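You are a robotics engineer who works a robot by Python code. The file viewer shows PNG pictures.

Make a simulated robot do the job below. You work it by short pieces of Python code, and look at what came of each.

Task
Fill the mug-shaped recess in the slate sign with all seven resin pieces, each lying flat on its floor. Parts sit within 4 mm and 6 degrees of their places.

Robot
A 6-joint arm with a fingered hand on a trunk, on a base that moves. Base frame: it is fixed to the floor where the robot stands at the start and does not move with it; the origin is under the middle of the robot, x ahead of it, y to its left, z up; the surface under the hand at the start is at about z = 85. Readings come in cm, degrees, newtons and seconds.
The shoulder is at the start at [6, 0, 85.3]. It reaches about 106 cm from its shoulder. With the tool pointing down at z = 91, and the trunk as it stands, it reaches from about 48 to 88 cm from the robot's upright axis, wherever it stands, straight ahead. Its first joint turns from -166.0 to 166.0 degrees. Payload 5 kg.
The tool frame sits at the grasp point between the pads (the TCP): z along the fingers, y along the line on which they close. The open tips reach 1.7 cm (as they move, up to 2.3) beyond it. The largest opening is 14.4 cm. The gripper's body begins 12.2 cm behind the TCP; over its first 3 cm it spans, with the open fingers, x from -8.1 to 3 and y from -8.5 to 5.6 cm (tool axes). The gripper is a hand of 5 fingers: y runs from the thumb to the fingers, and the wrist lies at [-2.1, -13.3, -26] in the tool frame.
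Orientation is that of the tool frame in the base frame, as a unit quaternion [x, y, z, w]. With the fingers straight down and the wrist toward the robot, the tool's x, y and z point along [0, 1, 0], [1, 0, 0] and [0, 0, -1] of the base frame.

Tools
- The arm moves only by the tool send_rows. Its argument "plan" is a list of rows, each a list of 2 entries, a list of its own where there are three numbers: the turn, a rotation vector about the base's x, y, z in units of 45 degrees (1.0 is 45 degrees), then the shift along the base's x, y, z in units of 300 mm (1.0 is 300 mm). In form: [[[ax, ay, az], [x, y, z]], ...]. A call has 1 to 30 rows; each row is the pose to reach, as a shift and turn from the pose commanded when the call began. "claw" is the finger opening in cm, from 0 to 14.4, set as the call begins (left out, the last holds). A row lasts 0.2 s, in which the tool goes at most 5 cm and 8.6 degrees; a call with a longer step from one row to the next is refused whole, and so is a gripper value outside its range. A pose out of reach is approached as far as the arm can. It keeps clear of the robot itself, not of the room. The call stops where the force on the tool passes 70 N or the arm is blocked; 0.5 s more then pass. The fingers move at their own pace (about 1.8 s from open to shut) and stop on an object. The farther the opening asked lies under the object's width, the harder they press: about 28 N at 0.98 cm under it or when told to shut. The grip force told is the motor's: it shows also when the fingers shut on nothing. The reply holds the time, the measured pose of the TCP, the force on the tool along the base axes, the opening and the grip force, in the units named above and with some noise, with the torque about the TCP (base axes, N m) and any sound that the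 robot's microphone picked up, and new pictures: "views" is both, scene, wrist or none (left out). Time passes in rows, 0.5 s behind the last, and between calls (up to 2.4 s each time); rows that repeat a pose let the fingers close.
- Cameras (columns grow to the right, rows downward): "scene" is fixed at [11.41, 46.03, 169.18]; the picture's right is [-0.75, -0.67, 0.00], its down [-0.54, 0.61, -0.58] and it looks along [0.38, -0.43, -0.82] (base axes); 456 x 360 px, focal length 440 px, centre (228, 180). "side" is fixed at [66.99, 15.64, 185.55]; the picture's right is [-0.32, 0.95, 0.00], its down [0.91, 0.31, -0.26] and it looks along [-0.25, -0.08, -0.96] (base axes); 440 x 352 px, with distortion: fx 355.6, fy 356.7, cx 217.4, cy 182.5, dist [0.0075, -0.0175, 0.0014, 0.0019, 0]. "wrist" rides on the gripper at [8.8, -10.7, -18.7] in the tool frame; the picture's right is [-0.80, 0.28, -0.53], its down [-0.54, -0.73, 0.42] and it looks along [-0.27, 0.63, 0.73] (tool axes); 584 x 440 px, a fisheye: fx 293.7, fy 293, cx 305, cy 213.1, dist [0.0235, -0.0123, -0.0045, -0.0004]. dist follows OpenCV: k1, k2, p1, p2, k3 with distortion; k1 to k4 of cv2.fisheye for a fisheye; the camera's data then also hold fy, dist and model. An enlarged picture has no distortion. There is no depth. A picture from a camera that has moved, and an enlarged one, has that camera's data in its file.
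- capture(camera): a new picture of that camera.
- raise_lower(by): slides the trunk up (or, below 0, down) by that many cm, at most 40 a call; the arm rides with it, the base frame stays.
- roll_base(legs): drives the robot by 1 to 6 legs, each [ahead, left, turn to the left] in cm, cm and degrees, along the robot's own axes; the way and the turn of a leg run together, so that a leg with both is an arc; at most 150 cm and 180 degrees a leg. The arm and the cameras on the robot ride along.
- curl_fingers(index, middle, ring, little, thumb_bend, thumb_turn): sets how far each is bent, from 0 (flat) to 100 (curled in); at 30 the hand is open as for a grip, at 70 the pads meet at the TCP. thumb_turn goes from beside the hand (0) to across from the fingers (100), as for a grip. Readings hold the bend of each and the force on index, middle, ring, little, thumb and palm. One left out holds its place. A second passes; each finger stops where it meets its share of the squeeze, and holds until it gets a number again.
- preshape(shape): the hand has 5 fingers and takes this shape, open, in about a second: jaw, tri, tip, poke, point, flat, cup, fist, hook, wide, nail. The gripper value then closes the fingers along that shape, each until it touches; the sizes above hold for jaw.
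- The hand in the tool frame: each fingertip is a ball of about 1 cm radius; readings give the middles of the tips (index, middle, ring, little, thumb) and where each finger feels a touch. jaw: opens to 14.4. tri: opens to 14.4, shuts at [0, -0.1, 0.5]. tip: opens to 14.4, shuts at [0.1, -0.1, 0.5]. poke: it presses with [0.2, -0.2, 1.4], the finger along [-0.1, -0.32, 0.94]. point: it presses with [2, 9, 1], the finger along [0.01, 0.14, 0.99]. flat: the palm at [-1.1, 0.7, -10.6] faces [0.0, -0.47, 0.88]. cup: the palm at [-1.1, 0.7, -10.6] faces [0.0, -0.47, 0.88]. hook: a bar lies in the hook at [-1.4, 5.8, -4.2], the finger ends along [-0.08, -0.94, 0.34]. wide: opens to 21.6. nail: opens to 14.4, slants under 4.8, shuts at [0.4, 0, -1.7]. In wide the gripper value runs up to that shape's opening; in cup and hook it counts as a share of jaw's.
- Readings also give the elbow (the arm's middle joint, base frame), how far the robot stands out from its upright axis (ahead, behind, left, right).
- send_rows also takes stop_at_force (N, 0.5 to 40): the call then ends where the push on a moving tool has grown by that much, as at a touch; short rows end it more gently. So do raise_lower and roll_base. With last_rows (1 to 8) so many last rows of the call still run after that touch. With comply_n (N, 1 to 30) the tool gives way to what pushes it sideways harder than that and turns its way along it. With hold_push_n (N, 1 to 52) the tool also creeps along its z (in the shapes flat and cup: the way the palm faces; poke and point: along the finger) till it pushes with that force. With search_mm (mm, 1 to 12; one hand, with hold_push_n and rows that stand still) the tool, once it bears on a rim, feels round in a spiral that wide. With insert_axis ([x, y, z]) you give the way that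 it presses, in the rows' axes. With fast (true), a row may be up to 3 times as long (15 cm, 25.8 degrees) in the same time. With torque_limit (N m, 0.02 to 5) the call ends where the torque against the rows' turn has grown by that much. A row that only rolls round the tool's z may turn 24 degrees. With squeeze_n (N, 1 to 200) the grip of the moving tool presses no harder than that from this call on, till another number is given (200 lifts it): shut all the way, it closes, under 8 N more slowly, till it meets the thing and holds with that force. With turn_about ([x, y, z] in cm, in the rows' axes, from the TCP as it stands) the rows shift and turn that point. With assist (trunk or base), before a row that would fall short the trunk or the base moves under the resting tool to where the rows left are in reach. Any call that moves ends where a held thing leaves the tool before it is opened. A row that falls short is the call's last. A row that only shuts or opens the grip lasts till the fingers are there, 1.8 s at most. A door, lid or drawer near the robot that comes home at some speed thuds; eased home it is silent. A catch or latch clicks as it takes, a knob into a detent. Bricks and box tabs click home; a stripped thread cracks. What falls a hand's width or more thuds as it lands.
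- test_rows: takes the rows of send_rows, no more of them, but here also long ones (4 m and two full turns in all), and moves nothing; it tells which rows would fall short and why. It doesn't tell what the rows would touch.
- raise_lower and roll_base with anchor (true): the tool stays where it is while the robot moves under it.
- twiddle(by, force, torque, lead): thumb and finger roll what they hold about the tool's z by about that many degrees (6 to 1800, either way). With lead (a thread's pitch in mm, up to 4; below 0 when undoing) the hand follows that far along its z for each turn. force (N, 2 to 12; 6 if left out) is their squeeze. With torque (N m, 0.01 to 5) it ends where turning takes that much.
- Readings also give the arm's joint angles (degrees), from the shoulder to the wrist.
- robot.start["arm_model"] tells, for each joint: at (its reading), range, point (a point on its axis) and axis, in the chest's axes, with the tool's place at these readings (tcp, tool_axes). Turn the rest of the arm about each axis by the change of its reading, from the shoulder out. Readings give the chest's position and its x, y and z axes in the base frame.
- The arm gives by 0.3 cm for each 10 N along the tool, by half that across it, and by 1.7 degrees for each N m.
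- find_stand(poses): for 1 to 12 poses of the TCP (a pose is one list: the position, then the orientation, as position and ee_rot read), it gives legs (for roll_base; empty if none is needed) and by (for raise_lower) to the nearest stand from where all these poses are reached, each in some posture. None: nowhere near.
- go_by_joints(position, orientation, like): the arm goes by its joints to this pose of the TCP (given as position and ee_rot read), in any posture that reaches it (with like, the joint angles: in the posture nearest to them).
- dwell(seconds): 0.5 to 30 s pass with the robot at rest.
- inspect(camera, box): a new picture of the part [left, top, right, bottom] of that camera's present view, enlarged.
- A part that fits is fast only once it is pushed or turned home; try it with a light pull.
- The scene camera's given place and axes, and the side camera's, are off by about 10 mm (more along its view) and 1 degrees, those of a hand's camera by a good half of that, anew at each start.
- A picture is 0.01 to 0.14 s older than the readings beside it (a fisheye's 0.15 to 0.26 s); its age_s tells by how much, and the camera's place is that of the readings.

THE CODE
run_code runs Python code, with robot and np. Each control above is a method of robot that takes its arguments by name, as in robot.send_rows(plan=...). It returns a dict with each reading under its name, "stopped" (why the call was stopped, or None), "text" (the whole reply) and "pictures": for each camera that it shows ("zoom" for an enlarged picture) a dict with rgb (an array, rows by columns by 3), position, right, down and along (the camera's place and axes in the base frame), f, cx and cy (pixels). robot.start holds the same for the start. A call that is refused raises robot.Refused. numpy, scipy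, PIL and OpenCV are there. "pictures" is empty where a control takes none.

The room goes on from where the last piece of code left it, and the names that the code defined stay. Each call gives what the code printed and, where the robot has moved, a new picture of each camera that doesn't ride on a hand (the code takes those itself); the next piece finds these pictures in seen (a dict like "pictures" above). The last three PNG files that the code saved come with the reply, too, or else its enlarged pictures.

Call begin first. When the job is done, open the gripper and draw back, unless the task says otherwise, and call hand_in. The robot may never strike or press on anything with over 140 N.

Request:
begin()

```text
The code runs in /workdir/runs/start0.
clock: 0.0
position: [36.56, -15.37, 114.87]
ee_rot: [0.707, 0.707, 0.0, 0.0]
ft_force: [-0.8, 0.0, 0.1]
moment: [-0.04, 0.0, -0.02]
opening: 14.37
gripper_force: 0.1
shape: jaw
bend: [30.0, 30.0, 30.0, 30.0, 30.0, 97.0]
finger forces: [0.1, 0.1, 0.0, 0.1, 0.0, 0.0]
fingertips: [[0.98, 8.14, 0.52], [-1.6, 8.16, 0.61], [-3.86, 8.33, -0.03], [-6.11, 7.92, -2.57], [0.13, -8.29, 0.31]]
joint angles: [45.6, -23.7, 0.0, 87.6, -8.7, 107.3, -74.1]
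elbow: [-1.47, 7.57, 119.52]
trunk travel left (down, up): [-26.2, 32.8]
robot x, y, heading: [0.12, -0.2, 0.0]
stands out: [47.3, 31.9, 31.9, 31.9]
chest position: [-0.02, -0.02, 85.28]
chest axes: [[1.0, 0.0, 0.0], [0.0, 1.0, -0.0002], [0.0, 0.0002, 1.0]]
at 0 s; pictures: scene, side
```

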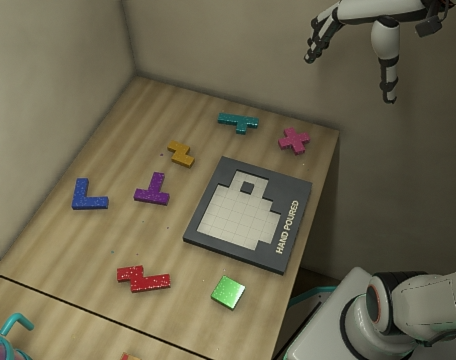

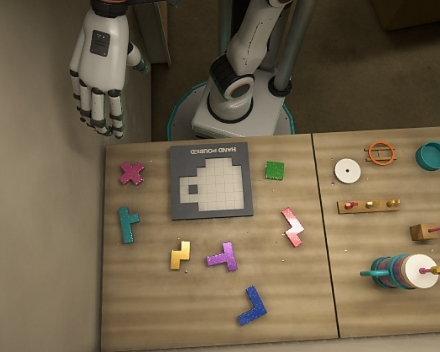

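```python
import cv2, json
from PIL import Image
print({k:(v if k!='pictures' else None) for k,v in robot.start.items()})
for c,p in robot.start['pictures'].items():
    print(c,{k:v for k,v in p.items() if k!='rgb'})
r1=robot.inspect(camera='side',box=[160,130,270,230])
r2=robot.inspect(camera='side',box=[100,130,320,340])
r3=robot.inspect(camera='scene',box=[170,140,330,290])
for r in (r1,r2,r3):
    p=r['pictures']['zoom']; print(p['rgb'].shape,{k:v for k,v in p.items() if k!='rgb'})
```

```text
{'stopped': None, 'text': 'clock: 0.0\nposition: [36.56, -15.37, 114.87]\nee_rot: [0.707, 0.707, 0.0, 0.0]\nft_force: [-0.8, 0.0, 0.1]\nmoment: [-0.04, 0.0, -0.02]\nopening: 14.37\ngripper_force: 0.1\nshape: jaw\nbend: [30.0, 30.0, 30.0, 30.0, 30.0, 97.0]\nfinger forces: [0.1, 0.1, 0.0, 0.1, 0.0, 0.0]\nfingertips: [[0.98, 8.14, 0.52], [-1.6, 8.16, 0.61], [-3.86, 8.33, -0.03], [-6.11, 7.92, -2.57], [0.13, -8.29, 0.31]]\njoint angles: [45.6, -23.7, 0.0, 87.6, -8.7, 107.3, -74.1]\nelbow: [-1.47, 7.57, 119.52]\ntrunk travel left (down, up): [-26.2, 32.8]\nrobot x, y, heading: [0.12, -0.2, 0.0]\nstands out: [47.3, 31.9, 31.9, 31.9]\nchest position: [-0.02, -0.02, 85.28]\nchest axes: [[1.0, 0.0, 0.0], [0.0, 1.0, -0.0002], [0.0, 0.0002, 1.0]]', 'clock': 0.0, 'position': [36.56, -15.37, 114.87], 'ee_rot': [0.707, 0.707, 0.0, 0.0], 'ft_force': [-0.8, 0.0, 0.1], 'moment': [-0.04, 0.0, -0.02], 'opening': 14.37, 'gripper_force': 0.1, 'shape': 'jaw', 'bend': [30.0, 30.0, 30.0, 30.0, 30.0, 97.0], 'finger forces': [0.1, 0.1, 0.0, 0.1, 0.0, 0.0], 'fingertips': [[0.98, 8.14, 0.52], [-1.6, 8.16, 0.61], [-3.86, 8.33, -0.03], [-6.11, 7.92, -2.57], [0.13, -8.29, 0.31]], 'joint angles': [45.6, -23.7, 0.0, 87.6, -8.7, 107.3, -74.1], 'elbow': [-1.47, 7.57, 119.52], 'trunk travel left (down, up)': [-26.2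, 32.8], 'robot x, y, heading': [0.12, -0.2, 0.0], 'stands out': [47.3, 31.9, 31.9, 31.9], 'chest position': [-0.02, -0.02, 85.28], 'chest axes': [[1.0, 0.0, 0.0], [0.0, 1.0, -0.0002], [0.0, 0.0002, 1.0]], 'pictures': None, 'arm_model': {'at': [45.61, -23.67, 0.0, 87.61, -8.71, 107.28, -74.15], 'range': [[-164.0, 164.0], [-84.0, 118.0], [0.0, 0.0], [2.0, 147.0], [-164.0, 164.0], [-164.0, 164.0], [-172.0, 172.0]], 'point': [[6.0, -0.01, -17.14], [6.0, -0.02, 0.02], [3.02, 3.03, 9.74], [-1.42, 7.56, 33.99], [5.63, 0.36, 43.28], [23.16, -17.55, 55.53], [27.37, -17.55, 49.94]], 'axis': [[0.0, 0.0002, -1.0], [0.7146, 0.6995, 0.0001], [0.0, 0.0, 0.0], [0.7146, 0.6995, 0.0001], [0.6284, -0.6421, 0.4391], [0.9663, 0.2365, 0.1019], [0.6018, 0.0002, -0.7987]], 'slides': [False, False, False, False, False, False, False], 'tcp': [36.49, -15.42, 29.51], 'tool_axes': [[0.0, 1.0, 0.0002], [1.0, 0.0, 0.0], [0.0, 0.0002, -1.0]]}}
scene {'position': array([ 11.41,  46.03, 169.18]), 'right': array([-0.7451, -0.6669,  0.    ]), 'down': array([-0.5449,  0.6088, -0.5765]), 'along': array([ 0.3845, -0.4296, -0.8171]), 'f': 440.4, 'cx': 228.0, 'cy': 180.0, 'age_s': 0.093}
wrist {'position': array([ 25.74,  -6.68, 133.58]), 'right': array([ 0.2826, -0.7972,  0.5334]), 'down': array([-0.7261, -0.5412, -0.4242]), 'along': array([ 0.6269, -0.2673, -0.7318]), 'f': 293.7, 'cx': 305.0, 'cy': 213.1, 'fy': 293.0, 'dist': array([ 0.0235, -0.0123, -0.0045, -0.0004]), 'model': 'fisheye', 'age_s': 0.25}
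side {'position': array([ 66.99,  15.64, 185.55]), 'right': array([-0.3192,  0.9477,  0.    ]), 'down': array([ 0.9141,  0.3079, -0.2639]), 'along': array([-0.2501, -0.0842, -0.9646]), 'f': 355.6, 'cx': 217.4, 'cy': 182.5, 'fy': 356.7, 'dist': array([ 0.0075, -0.0175,  0.0014,  0.0019,  0.    ]), 'model': 'radial', 'age_s': 0.091}
(351, 440, 3) {'position': array([ 66.99,  15.64, 185.55]), 'right': array([-0.3192,  0.9477,  0.    ]), 'down': array([ 0.9141,  0.3079, -0.2639]), 'along': array([-0.2501, -0.0842, -0.9646]), 'f': 1251.0, 'cx': 228.6, 'cy': 184.1, 'age_s': 0.091}
(351, 440, 3) {'position': array([ 66.99,  15.64, 185.55]), 'right': array([-0.3192,  0.9477,  0.    ]), 'down': array([ 0.9141,  0.3079, -0.2639]), 'along': array([-0.2501, -0.0842, -0.9646]), 'f': 596.2, 'cx': 232.7, 'cy': 87.8, 'age_s': 0.091}
(360, 456, 3) {'position': array([ 11.41,  46.03, 169.18]), 'right': array([-0.7451, -0.6669,  0.    ]), 'down': array([-0.5449,  0.6088, -0.5765]), 'along': array([ 0.3845, -0.4296, -0.8171]), 'f': 1057.1, 'cx': 175.2, 'cy': 96.0, 'age_s': 0.093}
at 0 s; pictures: 002_zoom.png, 003_zoom.png, 004_zoom.png
```

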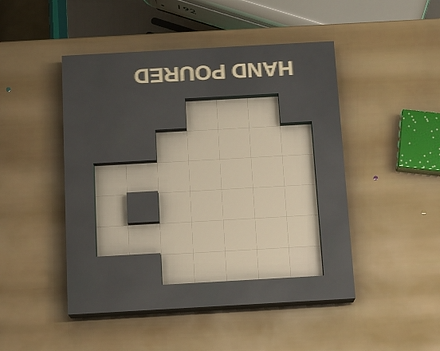

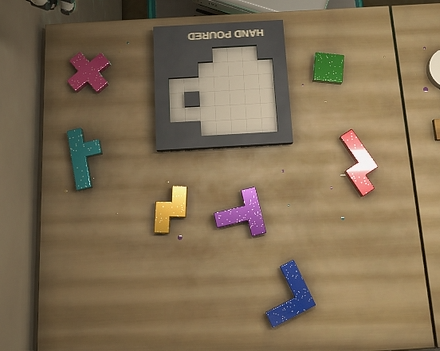

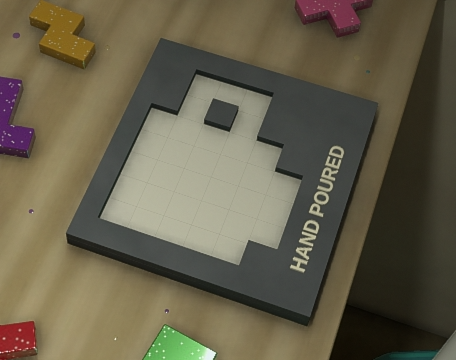

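```python
def proj(p,P):
    P=np.atleast_2d(np.array(P,float))-np.array(p['position'])
    x=P@np.array(p['right']);y=P@np.array(p['down']);z=P@np.array(p['along'])
    f=p['f'];fy=p.get('fy',f);m=p.get('model')
    if m=='fisheye':
        k=p['dist'];r=np.hypot(x,y);th=np.arctan2(r,z)
        td=th*(1+k[0]*th**2+k[1]*th**4+k[2]*th**6+k[3]*th**8)
        a=x/np.maximum(r,1e-9)*td;b=y/np.maximum(r,1e-9)*td
    else:
        a=x/z;b=y/z
        if m=='radial':
            k1,k2,p1,p2,k3=p['dist'];r2=a*a+b*b;s=1+k1*r2+k2*r2**2+k3*r2**3
            a,b=a*s+2*p1*a*b+p2*(r2+2*a*a), b*s+p1*(r2+2*b*b)+2*p2*a*b
    return np.stack([f*a+p['cx'],fy*b+p['cy']],1)
def ray(p,uv):
    uv=np.atleast_2d(np.array(uv,float));f=p['f'];fy=p.get('fy',f);m=p.get('model')
    a=(uv[:,0]-p['cx'])/f;b=(uv[:,1]-p['cy'])/fy
    if m=='fisheye':
        k=p['dist'];td=np.hypot(a,b);th=td.copy()
        for i in range(20): th=td/(1+k[0]*th**2+k[1]*th**4+k[2]*th**6+k[3]*th**8)
        s=np.sin(th)/np.maximum(td,1e-9);d=np.stack([a*s,b*s,np.cos(th)],1)
    else:
        if m=='radial':
            K=np.array([[f,0,p['cx']],[0,fy,p['cy']],[0,0,1]]);q=cv2.undistortPoints(uv.reshape(-1,1,2),K,np.array(p['dist'])).reshape(-1,2);a,b=q[:,0],q[:,1]
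        d=np.stack([a,b,np.ones_like(a)],1)
    R=np.stack([p['right'],p['down'],p['along']]);d=d@R
    return d/np.linalg.norm(d,axis=1,keepdims=True)
def bp(p,uv,z):
    d=ray(p,uv);o=np.array(p['position']);t=(z-o[2])/d[:,2];return o+d*t[:,None]
def ortho(p,x0,x1,y0,y1,z,s=20,grid=5):
    # picture: up=+x, left=+y
    xs=x1-(np.arange(int((x1-x0)*s))+.5)/s;ys=y1-(np.arange(int((y1-y0)*s))+.5)/s
    X,Y=np.meshgrid(xs,ys,indexing='ij');uv=proj(p,np.stack([X.ravel(),Y.ravel(),np.full(X.size,z)],1)).astype(np.float32)
    im=cv2.remap(np.ascontiguousarray(p['rgb']),uv[:,0].reshape(X.shape),uv[:,1].reshape(X.shape),cv2.INTER_CUBIC)
    if grid:
        for x in np.arange(np.ceil(x0/grid)*grid,x1,grid):
            v=int((x1-x)*s);cv2.line(im,(0,v),(8,v),(255,255,0),1);cv2.putText(im,'%g'%x,(10,v+4),0,.4,(255,255,0),1)
        for y in np.arange(np.ceil(y0/grid)*grid,y1,grid):
            u=int((y1-y)*s);cv2.line(im,(u,0),(u,8),(255,255,0),1);cv2.putText(im,'%g'%y,(u-8,20),0,.4,(255,255,0),1)
    return im
def save(im,n): Image.fromarray(im).save(n)
def zoom(cam,box): return robot.inspect(camera=cam,box=box)['pictures']['zoom']
S0=robot.start['pictures']
za=zoom('side',[105,150,215,280]);zb=zoom('side',[195,225,295,335]);zc=zoom('side',[235,150,335,260])
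save(ortho(S0['side'],25,100,-35,45,86,12),'a.png')
save(ortho(S0['scene'],25,100,-35,45,86,12),'b.png')
save(cv2.resize(np.hstack([za['rgb'],zb['rgb'],zc['rgb']]),None,fx=1.3,fy=1.3,interpolation=cv2.INTER_CUBIC),'c.png')
```

```text
at 0 s; pictures: a.png, b.png, c.png
```

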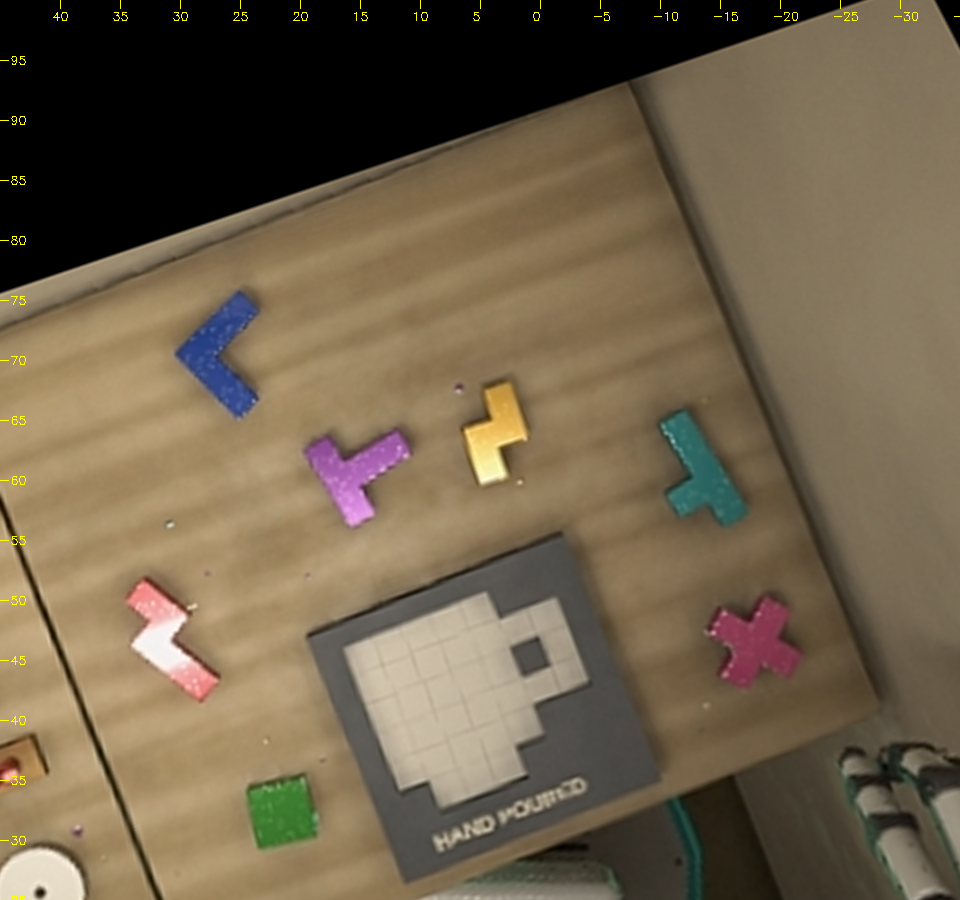

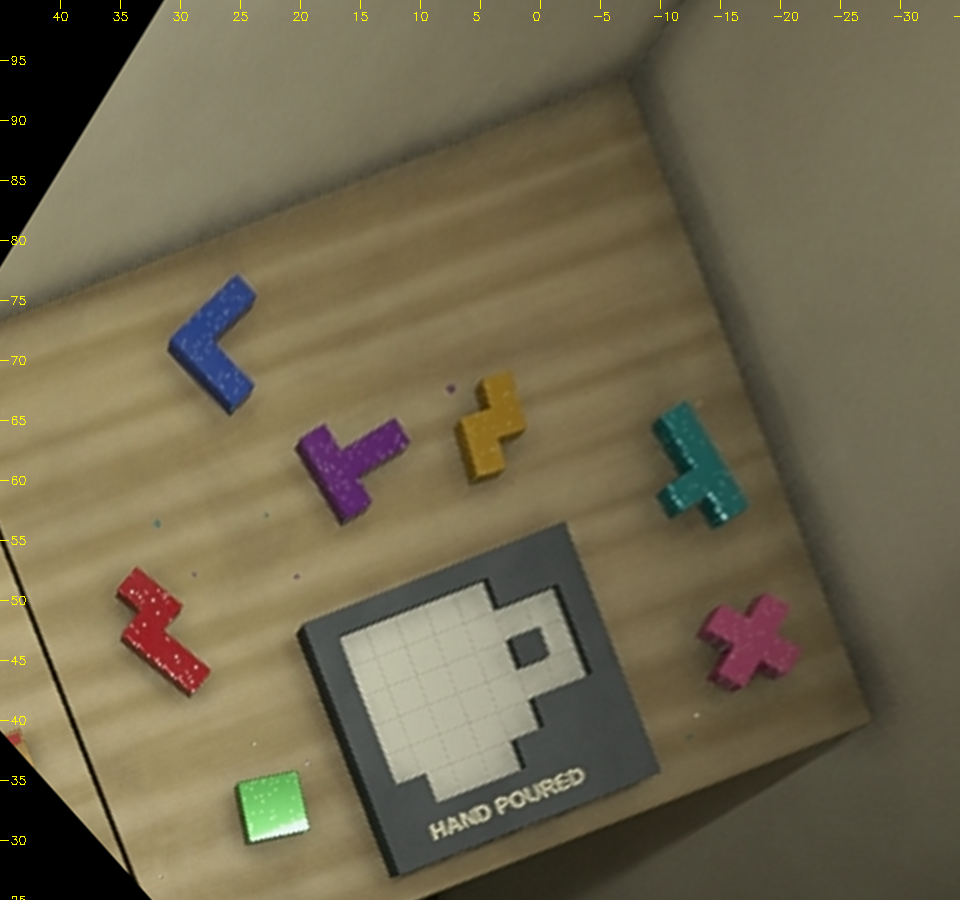

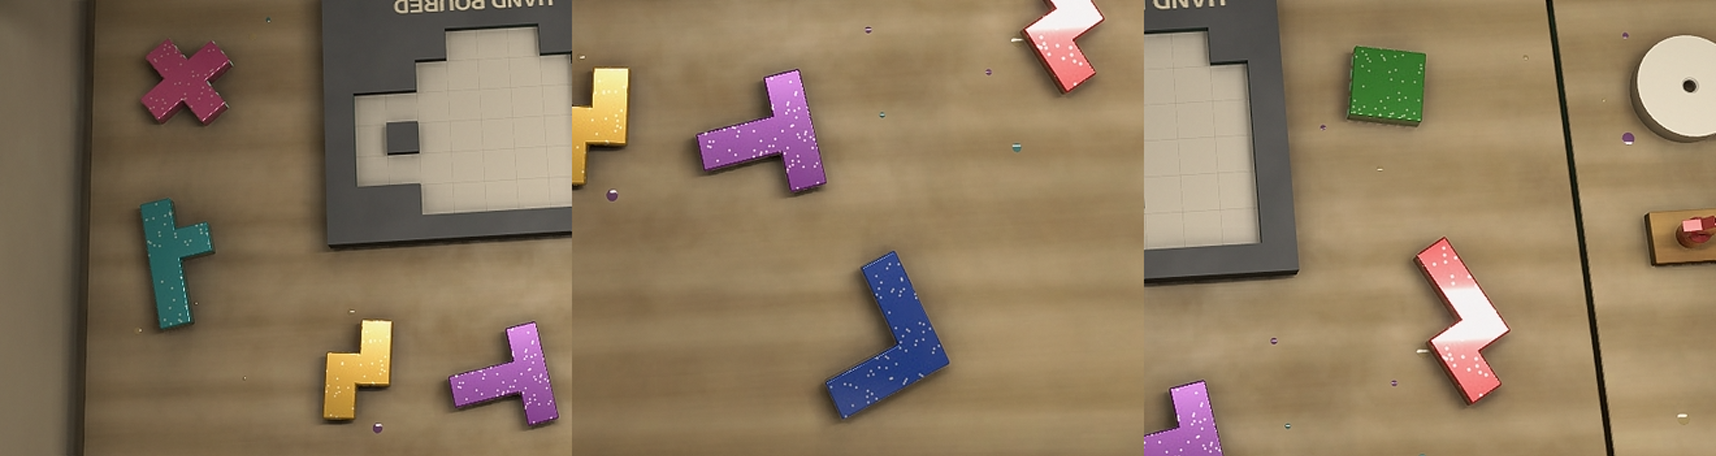

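```python
REC=set([(i,5) for i in range(5)]+[(i,4) for i in range(7)]+[(i,3) for i in (0,1,2,3,4,6)]+[(i,2) for i in range(7)]+[(i,1) for i in range(5)]+[(i,0) for i in (1,2,3)])
PC={'Y':[(0,0),(0,1),(0,2),(0,3),(-1,1)],'S':[(0,0),(0,1),(1,1),(1,2)],'N':[(0,0),(0,1),(0,2),(1,2),(1,3)],
'T':[(0,-1),(0,0),(0,1),(1,0),(2,0)],'V':[(0,0),(1,0),(2,0),(0,1),(0,2)],'X':[(0,0),(1,0),(-1,0),(0,1),(0,-1)],'O':[(0,0),(1,0),(0,1),(1,1)]}
def rotc(c,k):
    for _ in range(k%4): c=[(-b,a) for a,b in c]
    return c
def solve(flip):
    pl={}
    for n,c in PC.items():
        s={}
        for f in ([0,1] if flip else [0]):
            cc=[(-a,b) if f else (a,b) for a,b in c]
            for k in range(4):
                r=rotc(cc,k)
                for i in range(-4,11):
                    for j in range(-4,10):
                        q=frozenset((a+i,b+j) for a,b in r)
                        if q<=REC and q not in s: s[q]=(f,k,i,j)
        pl[n]=s
    out=[]
    def rec(free,left,cur):
        if not free: out.append(dict(cur));return
        c=max(free)
        for n in left:
            for q,v in pl[n].items():
                if c in q and q<=free: rec(free-q,left-{n},cur+[(n,(q,v))])
    rec(frozenset(REC),set(PC),[]);return out
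for fl in (0,1):
    so=solve(fl);print('flip',fl,len(so))
    for s in so[:12]:
        g={c:n for n,(q,v) in s.items() for c in q}
        print('\n'.join(' '.join(g.get((i,j),'.') for i in range(7)) for j in range(5,-1,-1)),{n:v for n,(q,v) in s.items()});print()
w=robot.capture(camera='wrist')['pictures']['wrist'];save(w['rgb'],'a.png')
```

```text
flip 0 1
S S T T T . .
Y S S T V V V
Y Y N T X . V
Y N N X X X V
Y N O O X . .
. N O O . . . {'V': (0, 2, 6, 4), 'X': (0, 0, 4, 2), 'T': (0, 3, 3, 5), 'O': (0, 0, 2, 0), 'S': (0, 1, 2, 4), 'N': (0, 0, 1, 0), 'Y': (0, 2, 0, 4)}

flip 1 1
S S T T T . .
Y S S T V V V
Y Y N T X . V
Y N N X X X V
Y N O O X . .
. N O O . . . {'V': (0, 2, 6, 4), 'X': (0, 0, 4, 2), 'T': (0, 3, 3, 5), 'O': (0, 0, 2, 0), 'S': (0, 1, 2, 4), 'N': (0, 0, 1, 0), 'Y': (0, 2, 0, 4)}
at 0 s; pictures: a.png
```

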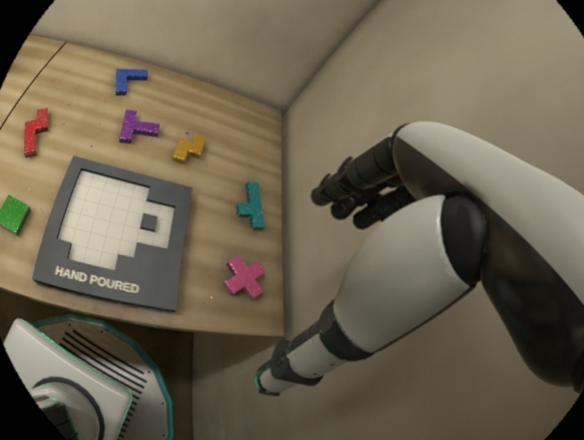

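```python
from scipy.spatial.transform import Rotation as Rot
from scipy.optimize import least_squares
SOL=solve(0)[0]
AM=robot.start['arm_model']
R0=np.array([[0,1,0],[1,0,0],[0,0,-1.]]).T
def Rz(a): return Rot.from_euler('z',a,degrees=True).as_matrix()
def Rtool(yaw): return Rz(yaw)@R0
def quat(R): return Rot.from_matrix(R).as_quat().tolist()
def fk(q):
    R=np.eye(3);t=np.zeros(3);pts=[]
    for i in range(7):
        p=np.array(AM['point'][i]);pts.append(R@p+t)
        a=np.array(AM['axis'][i])
        if np.linalg.norm(a)<.5: continue
        Ri=Rot.from_rotvec(a/np.linalg.norm(a)*np.radians(q[i]-AM['at'][i])).as_matrix()
        t=t+R@(p-Ri@p);R=R@Ri
    return R@np.array(AM['tcp'])+t,R@np.array(AM['tool_axes']).T,np.array(pts)
def ik(p,R,q0):
    idx=[0,1,3,4,5,6]
    def f(x):
        q=np.zeros(7);q[idx]=x;a,b,_=fk(q)
        return np.r_[a-p,20*Rot.from_matrix(b@R.T).as_rotvec()]
    s=least_squares(f,np.array(q0)[idx]);q=np.zeros(7);q[idx]=s.x
    return q,np.linalg.norm(s.fun)
np.set_printoptions(precision=2,suppress=True,linewidth=170)
for nm,P in dict(board=(42,7),X=(46,-18),V=(70,27),O=(32,22)).items():
  for yaw in (-150,-110,-68,-30,22,70,112,150):
    r=robot.find_stand(poses=[[P[0],P[1],87.5]+quat(Rtool(yaw))])
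    print(nm,yaw,r['text'][:200].replace('\n',' | '))
```

```text
board -150 legs: [] | by: 0.0
board -110 legs: [] | by: 0.0
board -68 legs: [] | by: 0.0
board -30 legs: [] | by: 10.0
board 22 legs: [] | by: 10.0
board 70 legs: [] | by: 0.0
board 112 legs: [] | by: 0.0
board 150 legs: [] | by: 0.0
X -150 legs: [] | by: 0.0
X -110 legs: [] | by: 0.0
X -68 legs: [] | by: 0.0
X -30 legs: [] | by: 0.0
X 22 legs: [] | by: 0.0
X 70 legs: [] | by: 0.0
X 112 legs: [] | by: 10.0
X 150 legs: [] | by: 10.0
V -150 legs: [[22.5, 7.5, 0.0]] | by: 30.0
V -110 legs: [[15.0, 15.0, 0.0]] | by: 10.0
V -68 legs: [[7.5, 7.5, 0.0]] | by: 10.0
V -30 legs: [[7.5, 0.0, 0.0]] | by: 0.0
V 22 legs: [] | by: 10.0
V 70 legs: [[7.5, 7.5, 0.0]] | by: 0.0
V 112 legs: [[15.0, 0.0, 0.0]] | by: 10.0
V 150 legs: [[22.5, 0.0, 0.0]] | by: 10.0
O -150 legs: [] | by: 0.0
O -110 legs: [] | by: 0.0
O -68 legs: [] | by: 0.0
O -30 legs: [] | by: 0.0
O 22 legs: [] | by: 0.0
O 70 legs: [] | by: 10.0
O 112 legs: [] | by: 0.0
O 150 legs: [] | by: 0.0
at 0 s; pictures: scene, side
```

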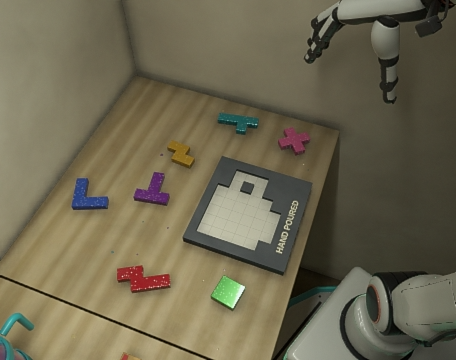

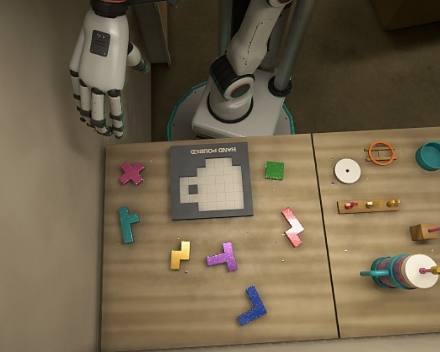

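```python
q0=np.array(AM['at'])
for h in (10,20):
  print('trunk',h)
  for nm,P in dict(board=(42,7),X=(46,-18),V=(70,27),O=(32,22),T=(60,16)).items():
    res={}
    for sg in (1,-1):
        q=q0.copy()
        for yaw in range(0,sg*181,sg*15):
            q,e=ik(np.array([P[0],P[1],87.5-85.28-h]),Rtool(yaw),q);res[yaw]=(q.copy(),e)
    for yaw in range(-150,151,30):
        q,e=res[yaw];print(nm,yaw,np.round(q[[0,1,3,4,5,6]]),'FAIL' if e>.1 else '')
```

```text
trunk 10
board -150 [-18.  11. 106. -49. 122. 128.] 
board -120 [-26.   6. 113. -57. 113. 113.] 
board -90 [-31.  -3. 123. -62.  99. 101.] 
board -60 [-32. -14. 134. -63.  80.  88.] 
board -30 [-27. -26. 143. -57.  57.  66.] 
board 0 [-12. -32. 147. -24.  34.  14.] 
board 30 [  3. -27. 144.  23.  42. -67.] 
board 60 [  10.  -16.  136.   26.   65. -112.] 
board 90 [   9.   -4.  125.   14.   85. -141.] 
board 120 [   4.    5.  114.   -2.  102. -165.] 
board 150 [  -3.   11.  107.  -19.  116. -190.] 
X -150 [ 11.  15. 102. -60. 114. 107.] 
X -120 [  7.   6. 113. -63.  95.  97.] 
X -90 [  7.  -5. 125. -63.  73.  84.] 
X -60 [ 13. -15. 134. -54.  48.  62.] 
X -30 [ 26. -18. 137. -13.  28.   2.] 
X 0 [ 37. -13. 133.  28.  41. -75.] 
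X 30 [  42.   -3.  123.   26.   65. -114.] 
X 60 [  41.    8.  111.   12.   87. -142.] 
X 90 [  37.   17.   99.   -5.  107. -168.] 
X 120 [  30.   22.   91.  -25.  123. -195.] 
X 150 [  23.   24.   89.  -43.  131. -221.] 
V -150 [-26.  64.  20. -94. 180.  83.] FAIL
V -120 [ -30.   66.   18. -112.  180.   52.] FAIL
V -90 [-33.  61.  28. -88. 142.  61.] 
V -60 [-34.  41.  63. -67.  98.  72.] 
V -30 [-32.  29.  81. -58.  67.  62.] 
V 0 [-26.  23.  91. -38.  41.  34.] 
V 30 [-19.  23.  91.   4.  35. -29.] 
V 60 [-14.  30.  80.  21.  56. -80.] 
V 90 [ -12.   42.   61.   13.   86. -114.] 
V 120 [ -13.   65.   21.  -11.  130. -149.] 
V 150 [ -16.   70.   12.  -36.  155. -191.] FAIL
O -150 [-40.   9. 109. -36. 122. 147.] 
O -120 [-48.   8. 111. -48. 121. 128.] 
O -90 [-56.   2. 118. -56. 112. 114.] 
O -60 [-62.  -7. 127. -62.  99. 102.] 
O -30 [-63. -19. 138. -63.  82.  88.] 
O 0 [-58. -32. 147. -57.  59.  64.] 
O 30 [-41. -38. 151. -22.  37.  10.] 
O 60 [-24. -32. 147.  22.  45. -70.] 
O 90 [ -17.  -20.  139.   25.   67. -114.] 
O 120 [ -18.   -8.  128.   13.   86. -143.] 
O 150 [ -24.    1.  119.   -3.  102. -167.] 
T -150 [-21.  45.  55. -73. 156. 103.] 
T -120 [-26.  38.  68. -70. 133.  97.] 
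T -90 [-30.  28.  84. -66. 108.  91.] 
T -60 [-30.  17.  99. -64.  82.  83.] 
T -30 [-27.   7. 111. -58.  56.  68.] 
T 0 [-19.   2. 117. -33.  31.  30.] 
T 30 [-10.   4. 115.  18.  32. -48.] 
T 60 [ -4.  12. 106.  27.  56. -96.] 
T 90 [  -3.   22.   91.   16.   82. -126.] 
T 120 [  -5.   33.   75.   -2.  108. -155.] 
T 150 [ -10.   42.   61.  -26.  134. -190.] 
trunk 20
board -150 [ -23. -184.  226. -114.  180.   60.] FAIL
board -120 [ -33. -192.  234. -144.  180.   13.] FAIL
board -90 [ -37. -198.  236. -153.  180.  -18.] FAIL
board -60 [ -37. -201.  233. -148.  180.  -41.] FAIL
board -30 [ -29. -204.  228. -131.  180.  -64.] FAIL
board 0 [ -12. -206.  225.  -99.  180.  -85.] FAIL
board 30 [   5. -207.  229.  -65.  180. -104.] FAIL
board 60 [  14. -208.  237.  -41.  180. -125.] FAIL
board 90 [  15. -208.  243.  -28.  180. -145.] FAIL
board 120 [  14. -207.  246.  -23.  180. -164.] FAIL
board 150 [   9. -202.  243.  -30.  180. -192.] FAIL
X -150 [ 11.  22. 107. -53.  97. 120.] 
X -120 [  7.  14. 119. -60.  81. 111.] 
X -90 [  7.   5. 131. -66.  60. 102.] 
X -60 [ 13.  -4. 141. -70.  35.  89.] 
X -30 [ 26.  -7. 144. -25.   8.  25.] 
X 0 [ 37.  -2. 139.  55.  28. -98.] 
X 30 [  42.    7.  129.   39.   53. -125.] 
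X 60 [  41.   16.  116.   21.   74. -146.] 
X 90 [  37.   24.  105.    2.   93. -168.] 
X 120 [  30.   29.   97.  -16.  106. -190.] 
X 150 [  23.   31.   94.  -33.  112. -211.] 
V -150 [-26.  76.  12. -92. 179.  85.] FAIL
V -120 [ -30.   77.   12. -126.  195.   39.] FAIL
V -90 [-33.  62.  41. -73. 122.  82.] 
V -60 [-34.  46.  69. -64.  86.  83.] 
V -30 [-32.  35.  87. -60.  56.  75.] 
V 0 [-26.  29.  96. -46.  29.  50.] 
V 30 [-19.  30.  96.  15.  22. -34.] 
V 60 [-14.  36.  86.  31.  46. -88.] 
V 90 [ -12.   47.   67.   20.   76. -117.] 
V 120 [ -13.   63.   38.   -1.  111. -146.] 
V 150 [ -16.   77.   12.  -29.  145. -185.] FAIL
O -150 [-40.  17. 114. -26. 102. 156.] 
O -120 [-48.  16. 117. -38. 101. 140.] 
O -90 [-56.  11. 123. -48.  94. 128.] 
O -60 [-62.   3. 133. -57.  82. 118.] 
O -30 [-63.  -8. 145. -64.  66. 107.] 
O 0 [-58. -19. 155. -68.  43.  91.] 
O 30 [-41. -26. 159. -37.  14.  38.] 
O 60 [-24. -20. 155.  51.  28. -93.] 
O 90 [ -17.   -9.  146.   40.   53. -127.] 
O 120 [ -18.    2.  134.   23.   71. -148.] 
O 150 [ -24.   10.  124.    6.   86. -167.] 
T -150 [ -21.   50.   62.  223. -132.   40.] 
T -120 [ -26.   43.   74.  199. -117.    9.] 
T -90 [-30.  34.  89. 176. -95. -19.] 
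T -60 [-30.  24. 104. 156. -71. -45.] 
T -30 [-27.  16. 117. 138. -45. -71.] 
T 0 [ -19.   11.  123.  137.  -18. -114.] 
T 30 [ -10.   13.  121.  232.  -19. -238.] 
T 60 [  -4.   20.  111.  244.  -46. -263.] 
T 90 [  -3.   29.   97.  243.  -71. -272.] 
T 120 [  -5.   39.   81.  243.  -96. -278.] 
T 150 [ -10.   47.   67.  242. -118. -285.]
at 0 s; pictures: none, as the robot has not moved
```

```python
ST=dict(robot.start)
LOG=[]
def upd(r):
    global ST
    if 'position' in r: ST=r
    return r
def pose(r=None):
    r=r or ST
    return np.array(r['position'],float),Rot.from_quat(r['ee_rot']).as_matrix()
def yawof(R): 
    M=R@R0.T; return np.degrees(np.arctan2(M[1,0]-M[0,1],M[0,0]+M[1,1]))
def brief(r=None):
    r=r or ST;p,R=pose(r)
    print('t',r['clock'],'p',p,'yaw %.1f'%yawof(R),'z-ax',np.round(R[:,2],3).tolist(),'F',r['ft_force'],'open',r['opening'],'gf',r['gripper_force'],'ff',r['finger forces'],'stop',r['stopped'], [l for l in r['text'].split('\n') if 'sound' in l or 'heard' in l])
def mkrows(dp,rv,step=4.0,astep=7.5,hold=0):
    n=int(max(1,np.ceil(np.linalg.norm(dp)/step),np.ceil(np.degrees(np.linalg.norm(rv))/astep)))
    rows=[[(rv*k/n/np.radians(45)).tolist(),(dp*k/n/30).tolist()] for k in range(1,n+1)]
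    return rows+[rows[-1]]*hold
def rel(dp,rv=(0,0,0),step=4.0,astep=7.5,hold=1,**kw):
    dp=np.array(dp,float);rv=np.radians(np.array(rv,float))
    n=len(mkrows(dp,rv,step,astep,hold))
    if n>30:
        r=rel(dp/2,np.degrees(rv)/2,step,astep,0,**kw)
        if r['stopped']: return r
        return rel(dp/2,np.degrees(rv)/2,step,astep,hold,**kw)
    return upd(robot.send_rows(plan=mkrows(dp,rv,step,astep,hold),**kw))
def go(p=None,R=None,step=4.0,astep=7.5,hold=1,**kw):
    p0,Rc=pose()
    if p is None: p=p0
    if R is None: R=Rc
    if np.isscalar(R): R=Rtool(R)
    rv=np.degrees(Rot.from_matrix(R@Rc.T).as_rotvec())
    return rel(np.array(p,float)-p0,rv,step,astep,hold,**kw)
def cap(c): return robot.capture(camera=c)['pictures'][c]
go([48,5,113],0);brief()
r=upd(robot.roll_base(legs=[[-6,0,0]]));print(r['text'])
r=upd(robot.raise_lower(by=8,anchor=True));print(r['text'])
```

```text
t 0.6 p [ 37.35 -13.83 114.57] yaw 0.0 z-ax [-0.003, -0.003, -1.0] F [0.5, 0.5, -0.4] open 14.37 gf 0.1 ff [0.1, 0.0, 0.0, 0.1, 0.1, 0.0] stop None []
clock: 1.8
position: [31.35, -13.89, 114.59]
ee_rot: [0.707, 0.707, 0.0, 0.0]
ft_force: [-0.3, 0.0, 0.3]
moment: [0.0, -0.02, 0.02]
opening: 14.37
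gripper_force: 0.0
shape: jaw
bend: [30.0, 30.0, 30.0, 30.0, 30.0, 97.0]
finger forces: [0.0, 0.0, 0.0, 0.0, 0.1, 0.0]
fingertips: [[0.98, 8.14, 0.52], [-1.6, 8.16, 0.61], [-3.86, 8.33, -0.03], [-6.08, 7.97, -2.74], [0.13, -8.29, 0.31]]
joint angles: [41.6, -24.4, 0.0, 88.4, -9.6, 105.2, -69.9]
elbow: [-8.58, 7.09, 119.14]
trunk travel left (down, up): [-26.2, 32.8]
robot x, y, heading: [-6.27, 0.23, 0.1]
stands out: [48.1, 31.9, 31.9, 31.9]
chest position: [-6.07, 0.06, 85.32]
chest axes: [[1.0, 0.0, 0.0001], [0.0, 1.0, -0.0002], [-0.0001, 0.0002, 1.0]]
clock: 2.3
position: [31.34, -13.89, 114.58]
ee_rot: [0.707, 0.707, 0.0, 0.0]
ft_force: [-0.3, 0.1, -0.4]
moment: [0.03, 0.02, 0.02]
opening: 14.37
gripper_force: 0.0
shape: jaw
bend: [30.0, 30.0, 30.0, 30.0, 30.0, 97.0]
finger forces: [0.1, 0.0, 0.0, 0.0, 0.1, 0.0]
fingertips: [[0.98, 8.14, 0.52], [-1.6, 8.16, 0.61], [-3.86, 8.33, -0.03], [-6.08, 7.97, -2.74], [0.13, -8.29, 0.31]]
joint angles: [41.6, -24.4, 0.0, 88.4, -9.6, 105.2, -69.9]
elbow: [-8.26, 7.3, 118.92]
out of reach, approached as far as the arm can: row 1
trunk travel left (down, up): [-26.2, 32.8]
robot x, y, heading: [-6.28, 0.23, 0.1]
stands out: [48.1, 31.9, 31.9, 31.9]
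chest position: [-6.08, 0.06, 85.32]
chest axes: [[1.0, 0.0, 0.0], [0.0, 1.0, -0.0002], [0.0, 0.0002, 1.0]]
at 2 s; pictures: scene, side
```

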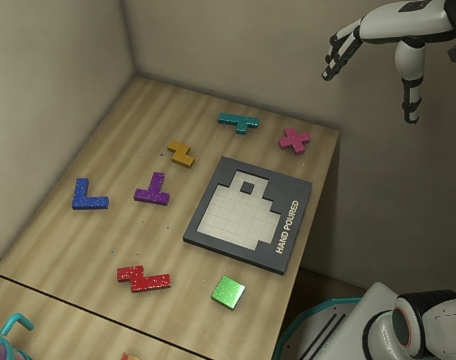

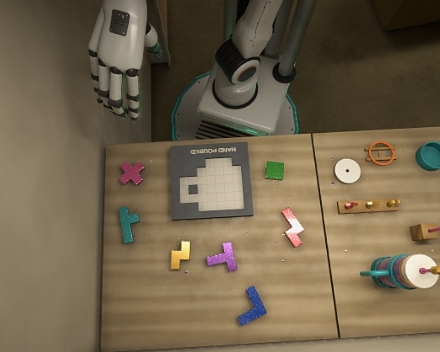

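```python
def test(p,R=None):
    p0,Rc=pose()
    if R is None: R=Rc
    if np.isscalar(R): R=Rtool(R)
    r=robot.test_rows(plan=mkrows(np.array(p,float)-p0,Rot.from_matrix(R@Rc.T).as_rotvec(),5,10));print(p,r['text']);return r
test([48,5,113]);test([48,-12,113]);test([45,-10,108]);test([55,0,110]);
z=zoom('side',[120,0,340,170]);save(cv2.resize(z['rgb'],None,fx=2,fy=2),'a.png')
```

```text
[48, 5, 113] would fall short: row 1, 2, 3, 4, 5, 6 (row 1: the arm would meet the robot's body; short by 4.2 cm and 0.0 degrees; another posture of the arm reaches the last pose; with assist the robot looks for a place from which the rows are in reach)
fingertips at the last pose, as now bent (base frame): [[56.1, 5.9, 112.6], [56.2, 3.4, 112.5], [56.3, 1.1, 113.1], [56.0, -1.1, 115.8], [39.7, 5.0, 112.8]]
[48, -12, 113] every row is in reach
fingertips at the last pose, as now bent (base frame): [[56.1, -11.1, 112.6], [56.2, -13.6, 112.5], [56.3, -15.9, 113.1], [56.0, -18.1, 115.8], [39.7, -12.0, 112.8]]
[45, -10, 108] every row is in reach
fingertips at the last pose, as now bent (base frame): [[53.1, -9.1, 107.6], [53.2, -11.6, 107.5], [53.3, -13.9, 108.1], [53.0, -16.1, 110.8], [36.7, -10.0, 107.8]]
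[55, 0, 110] every row is in reach
fingertips at the last pose, as now bent (base frame): [[63.1, 0.9, 109.6], [63.2, -1.6, 109.5], [63.3, -3.9, 110.1], [63.0, -6.1, 112.8], [46.7, 0.0, 109.8]]
at 2 s; pictures: scene, side, a.png
```

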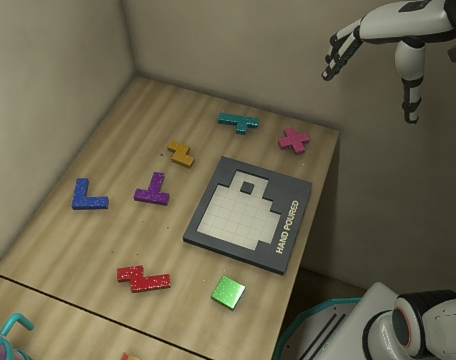

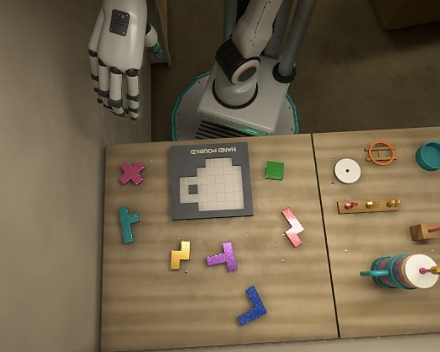

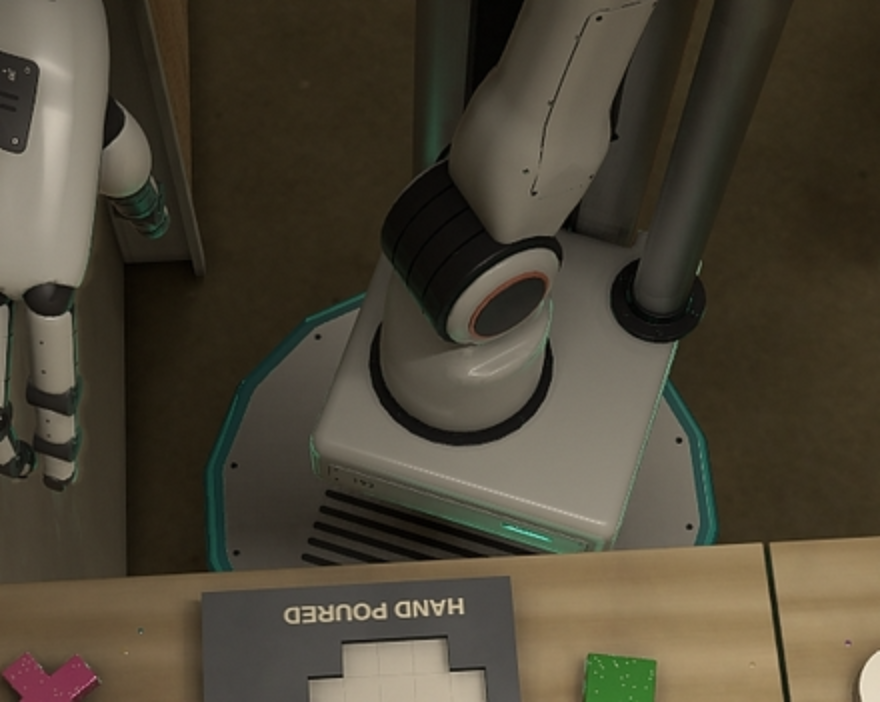

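```python
def brief(r=None):
    r=r or ST;p,R=pose(r)
    std=('clock','position','ee_rot','ft_force','moment','opening','gripper_force','shape','bend','finger forces','fingertips','joint angles','elbow','trunk travel','robot x','stands out','chest')
    ex=[l for l in r['text'].split('\n') if not l.startswith(std)]
    print('t',r['clock'],'p',p,'yaw %.1f'%yawof(R),'z',np.round(R[:,2],3).tolist(),'F',r['ft_force'],'open',r['opening'],'gf',r['gripper_force'],'ff',r['finger forces'],'stop',r['stopped'],ex)
go([48,-10,112]);brief()
go([56,6,108]);brief()
r=upd(robot.raise_lower(by=10,anchor=True));brief();print(ST['joint angles'],ST['chest position'])
for sh in ('tri','tip','nail'):
    upd(robot.preshape(shape=sh))
    for op in (5,3.5,2.4,1.4):
        rel([0,0,0],hold=4,claw=op);print(sh,op,ST['opening'],ST['bend'],ST['fingertips'])
    rel([0,0,0],hold=2,claw=2.4)
    w=cap('wrist');save(w['rgb'],sh+'.png')
```

```text
t 4.5 p [ 47.91  -9.95 112.21] yaw 0.0 z [0.0, 0.0, -1.0] F [0.1, 0.2, 0.3] open 14.38 gf 0.1 ff [0.0, 0.0, 0.0, 0.1, 0.1, 0.0] stop None ["joints allow a turn about the tool's z of: [100.0, -70.0]"]
t 6.1 p [ 56.06   6.06 107.93] yaw 0.0 z [-0.003, -0.003, -1.0] F [0.0, 0.4, 0.7] open 14.38 gf 0.1 ff [0.0, 0.0, 0.0, 0.0, 0.0, 0.1] stop None ["joints allow a turn about the tool's z of: [80.0, -90.0]"]
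t 8.1 p [ 56.14   5.98 107.77] yaw 0.0 z [-0.001, -0.001, -1.0] F [0.4, 0.6, 0.0] open 14.38 gf 0.1 ff [0.0, 0.0, 0.1, 0.1, 0.0, 0.0] stop None []
[-5.1, -3.5, 0.0, 94.5, -20.3, 61.0, -10.0] [-5.93, 0.1, 95.28]
tri 5 5.04 [56.0, 56.0, 95.0, 96.0, 56.0, 100.0] [[1.22, 3.46, 0.62], [-1.31, 3.45, 0.6], [-3.48, -1.01, -7.71], [-5.06, -1.2, -8.78], [0.03, -3.62, 0.42]]
tri 3.5 3.45 [60.0, 60.0, 95.0, 96.0, 61.0, 100.0] [[1.2, 2.68, 0.48], [-1.24, 2.82, 0.6], [-3.48, -1.01, -7.71], [-5.25, -1.27, -8.75], [-0.09, -2.97, 0.39]]
tri 2.4 2.48 [63.0, 63.0, 95.0, 96.0, 63.0, 100.0] [[1.12, 2.2, 0.58], [-1.26, 2.21, 0.57], [-3.47, -0.95, -7.91], [-5.25, -1.27, -8.75], [-0.01, -2.26, 0.44]]
tri 1.4 1.51 [66.0, 67.0, 95.0, 96.0, 66.0, 100.0] [[1.23, 1.76, 0.51], [-1.29, 1.68, 0.54], [-3.51, -0.99, -7.82], [-5.25, -1.14, -8.87], [0.0, -1.91, 0.44]]
tip 5 4.93 [55.0, 93.0, 95.0, 96.0, 57.0, 100.0] [[0.06, 3.57, 0.61], [-1.29, -0.49, -6.75], [-3.59, -0.93, -7.78], [-5.14, -1.1, -8.64], [0.07, -3.77, 0.4]]
tip 3.5 3.64 [60.0, 93.0, 95.0, 96.0, 60.0, 100.0] [[-0.03, 2.69, 0.52], [-1.18, -0.42, -6.73], [-3.45, -0.96, -7.9], [-5.2, -0.98, -8.7], [-0.03, -2.84, 0.38]]
tip 2.4 2.13 [62.0, 93.0, 95.0, 96.0, 64.0, 100.0] [[0.1, 2.19, 0.63], [-1.18, -0.42, -6.73], [-3.45, -0.96, -7.9], [-5.2, -0.98, -8.7], [0.04, -2.26, 0.41]]
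tip 1.4 1.29 [65.0, 93.0, 95.0, 96.0, 66.0, 100.0] [[0.05, 1.69, 0.56], [-1.18, -0.42, -6.73], [-3.49, -1.03, -7.75], [-5.16, -1.04, -8.85], [0.03, -1.81, 0.38]]
nail 5 4.96 [65.0, 93.0, 95.0, 96.0, 47.0, 100.0] [[0.19, 3.5, -1.4], [-1.18, -0.42, -6.73], [-3.49, -1.03, -7.75], [-5.16, -1.04, -8.85], [0.17, -3.62, -1.64]]
nail 3.5 3.47 [71.0, 93.0, 95.0, 96.0, 48.0, 100.0] [[0.33, 2.79, -1.58], [-1.31, -0.59, -6.77], [-3.49, -1.05, -7.87], [-5.12, -1.25, -8.82], [0.19, -2.92, -1.79]]
nail 2.4 2.43 [72.0, 93.0, 95.0, 96.0, 48.0, 100.0] [[0.44, 2.27, -1.55], [-1.35, -0.6, -6.68], [-3.49, -1.05, -7.87], [-5.25, -1.14, -8.86], [0.37, -2.41, -1.82]]
nail 1.4 1.41 [73.0, 93.0, 95.0, 96.0, 52.0, 100.0] [[0.41, 1.78, -1.61], [-1.22, -0.4, -6.74], [-3.49, -1.05, -7.87], [-5.25, -1.14, -8.86], [0.3, -1.78, -1.87]]
at 37 s; pictures: scene, side, tri.png, tip.png, nail.png
```

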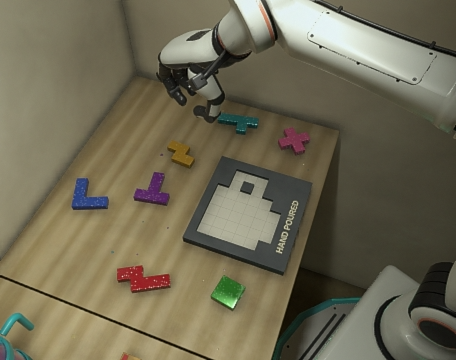

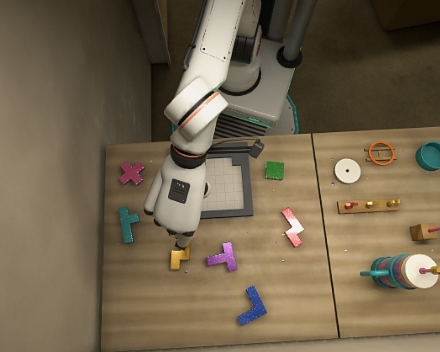

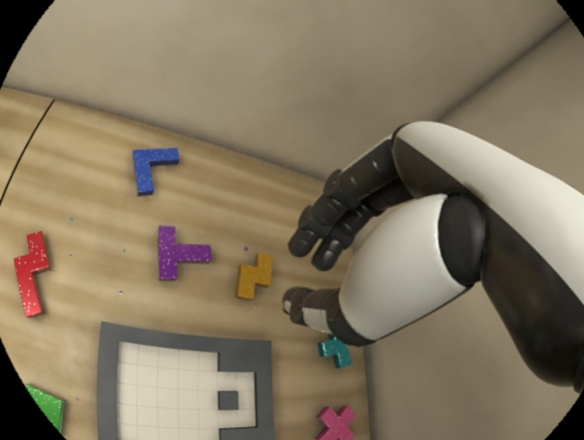

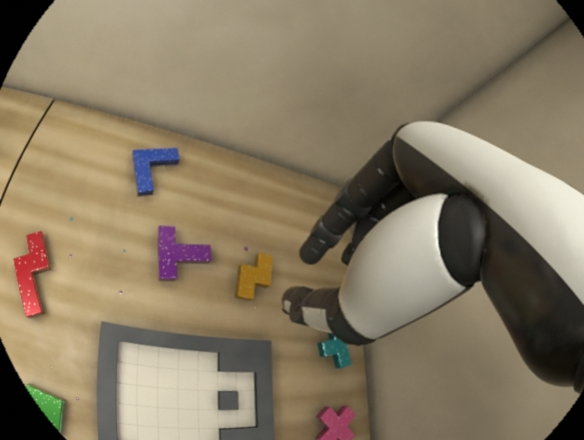

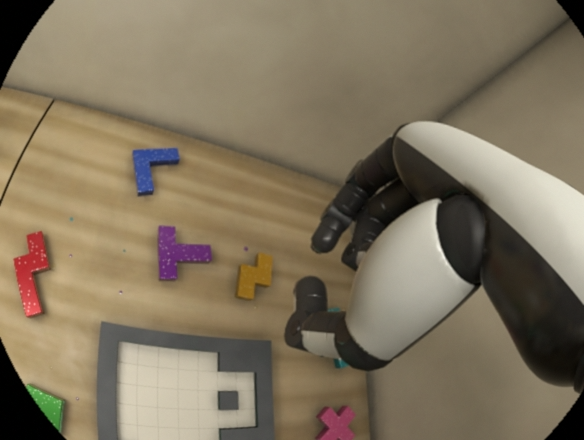

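```python
def walld(P):
    P=np.atleast_2d(P)
    a=(P[:,:2]-[41,-28.2])@np.array([-.37,.929]);b=(P[:,:2]-[93,-7.5])@np.array([-.93,-.365])
    return np.minimum(a,b)
HB=np.array([[x,y,z] for x in(-8.2,3.4) for y in(-8,7.5) for z in(-18,-4)])
def clear(p,R):
    p=np.array(p,float)
    return min(walld(p+HB@R.T).min(),walld(p+R@[-2.1,-13.3,-26])[0]-9,walld(p+R@[8.8,-10.7,-18.7])[0]-3.5)
def sgo(p=None,R=None,minc=2,**kw):
    p0,Rc=pose()
    if p is None: p=p0
    if R is None: R=Rc
    if np.isscalar(R): R=Rtool(R)
    p=np.array(p,float);rv=Rot.from_matrix(R@Rc.T).as_rotvec()
    c=min(clear(p0+(p-p0)*t,Rot.from_rotvec(rv*t).as_matrix()@Rc) for t in np.linspace(0.05,1,20))
    assert c>minc,('wall',c)
    t=robot.test_rows(plan=mkrows(p-p0,rv,5,10))['text']
    assert t.startswith('every row'),t
    return go(p,R,**kw)
def zoomat(cam,pts,m=8,base=None):
    b=base or cap(cam);uv=proj(b,pts);H,W=b['rgb'].shape[:2]
    box=[int(max(0,uv[:,0].min()-m)),int(max(0,uv[:,1].min()-m)),int(min(W,uv[:,0].max()+m)),int(min(H,uv[:,1].max()+m))]
    return zoom(cam,box)
BOX=np.array([[33,8,86],[34,13,86],[46,17,86],[51,4,86],[51,-2,86],[43,-5,86],[35,1,86]])
upd(robot.preshape(shape='tri'));rel([0,0,0],hold=1,claw=5)
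VIEWS=[]
def view(name,pts=None):
    w=cap('wrist');v=dict(name=name,pose=pose(),full=w,st=ST)
    if pts is not None: v['zoom']=zoomat('wrist',pts,base=w)
    VIEWS.append(v);return v
for p,y in (([52,0,100],0),([51,3,95],22),([52,10,100],60),([47,14,98],100)):
    sgo(p,y,hold=2);brief();v=view('b%d'%y,BOX)
save(np.vstack([np.hstack([v['full']['rgb'] for v in VIEWS[:2]]),np.hstack([v['full']['rgb'] for v in VIEWS[2:4]])]),'a.png')
save(np.vstack([np.hstack([v['zoom']['rgb'] for v in VIEWS[:2]]),np.hstack([v['zoom']['rgb'] for v in VIEWS[2:4]])]),'b.png')
for v in VIEWS: print({k:x for k,x in v['zoom'].items() if k!='rgb'},v['full']['along'],v['full']['position'])
```

```text
t 41.8 p [51.92  0.22 99.89] yaw 0.0 z [0.001, 0.001, -1.0] F [0.0, 0.4, -0.3] open 5.13 gf 0.0 ff [0.0, 0.1, 0.0, 0.1, 0.0, 0.0] stop None ['mean force: [-0.49, -0.73, -0.8]', "joints allow a turn about the tool's z of: [140.0, -110.0]"]
t 43.1 p [51.17  2.92 94.98] yaw 21.9 z [0.003, -0.002, -1.0] F [0.3, 0.1, -0.2] open 5.13 gf 0.0 ff [0.1, 0.1, 0.0, 0.0, 0.0, 0.0] stop None ['mean force: [0.29, 0.25, -0.27]', "joints allow a turn about the tool's z of: [180.0, -90.0]"]
t 45.0 p [ 51.9   10.08 100.  ] yaw 60.2 z [-0.001, -0.002, -1.0] F [0.6, 0.5, -0.6] open 5.13 gf 0.0 ff [0.0, 0.0, 0.0, 0.0, 0.1, 0.1] stop None ['mean force: [-0.07, 0.36, 0.72]', "joints allow a turn about the tool's z of: [180.0, -60.0]"]
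t 46.8 p [47.05 13.96 98.13] yaw 100.0 z [-0.004, -0.004, -1.0] F [0.4, 0.1, 0.3] open 5.13 gf 0.1 ff [0.0, 0.1, 0.1, 0.1, 0.0, 0.0] stop None ['mean force: [-1.07, -0.09, -0.16]', "joints allow a turn about the tool's z of: [230.0, -30.0]"]
{'position': array([ 41.16,   8.9 , 118.62]), 'right': array([ 0.28, -0.8 ,  0.53]), 'down': array([-0.73, -0.54, -0.42]), 'along': array([ 0.63, -0.27, -0.73]), 'f': 292.1, 'cx': 626.2, 'cy': -42.6, 'age_s': 0.233} [ 0.63 -0.27 -0.73] [ 41.16   8.9  118.62]
{'position': array([ 37.87,   7.05, 113.83]), 'right': array([ 0.56, -0.63,  0.54]), 'down': array([-0.47, -0.78, -0.42]), 'along': array([ 0.68, -0.02, -0.73]), 'f': 268.8, 'cx': 576.3, 'cy': 7.3, 'age_s': 0.233} [ 0.68 -0.02 -0.73] [ 37.87   7.05 113.83]
{'position': array([ 39.03,   5.06, 118.86]), 'right': array([ 0.83, -0.15,  0.53]), 'down': array([ 0.11, -0.9 , -0.42]), 'along': array([ 0.54,  0.41, -0.73]), 'f': 283.2, 'cx': 607.2, 'cy': -23.6, 'age_s': 0.262} [ 0.54  0.41 -0.73] [ 39.03   5.06 118.86]
{'position': array([ 40.22,   1.92, 116.86]), 'right': array([0.74, 0.42, 0.53]), 'down': array([ 0.66, -0.62, -0.42]), 'along': array([ 0.15,  0.66, -0.73]), 'f': 440.7, 'cx': 623.2, 'cy': -16.7, 'age_s': 0.259} [ 0.15  0.66 -0.73] [ 40.22   1.92 116.86]
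at 47 s; pictures: scene, side, a.png, b.png
```

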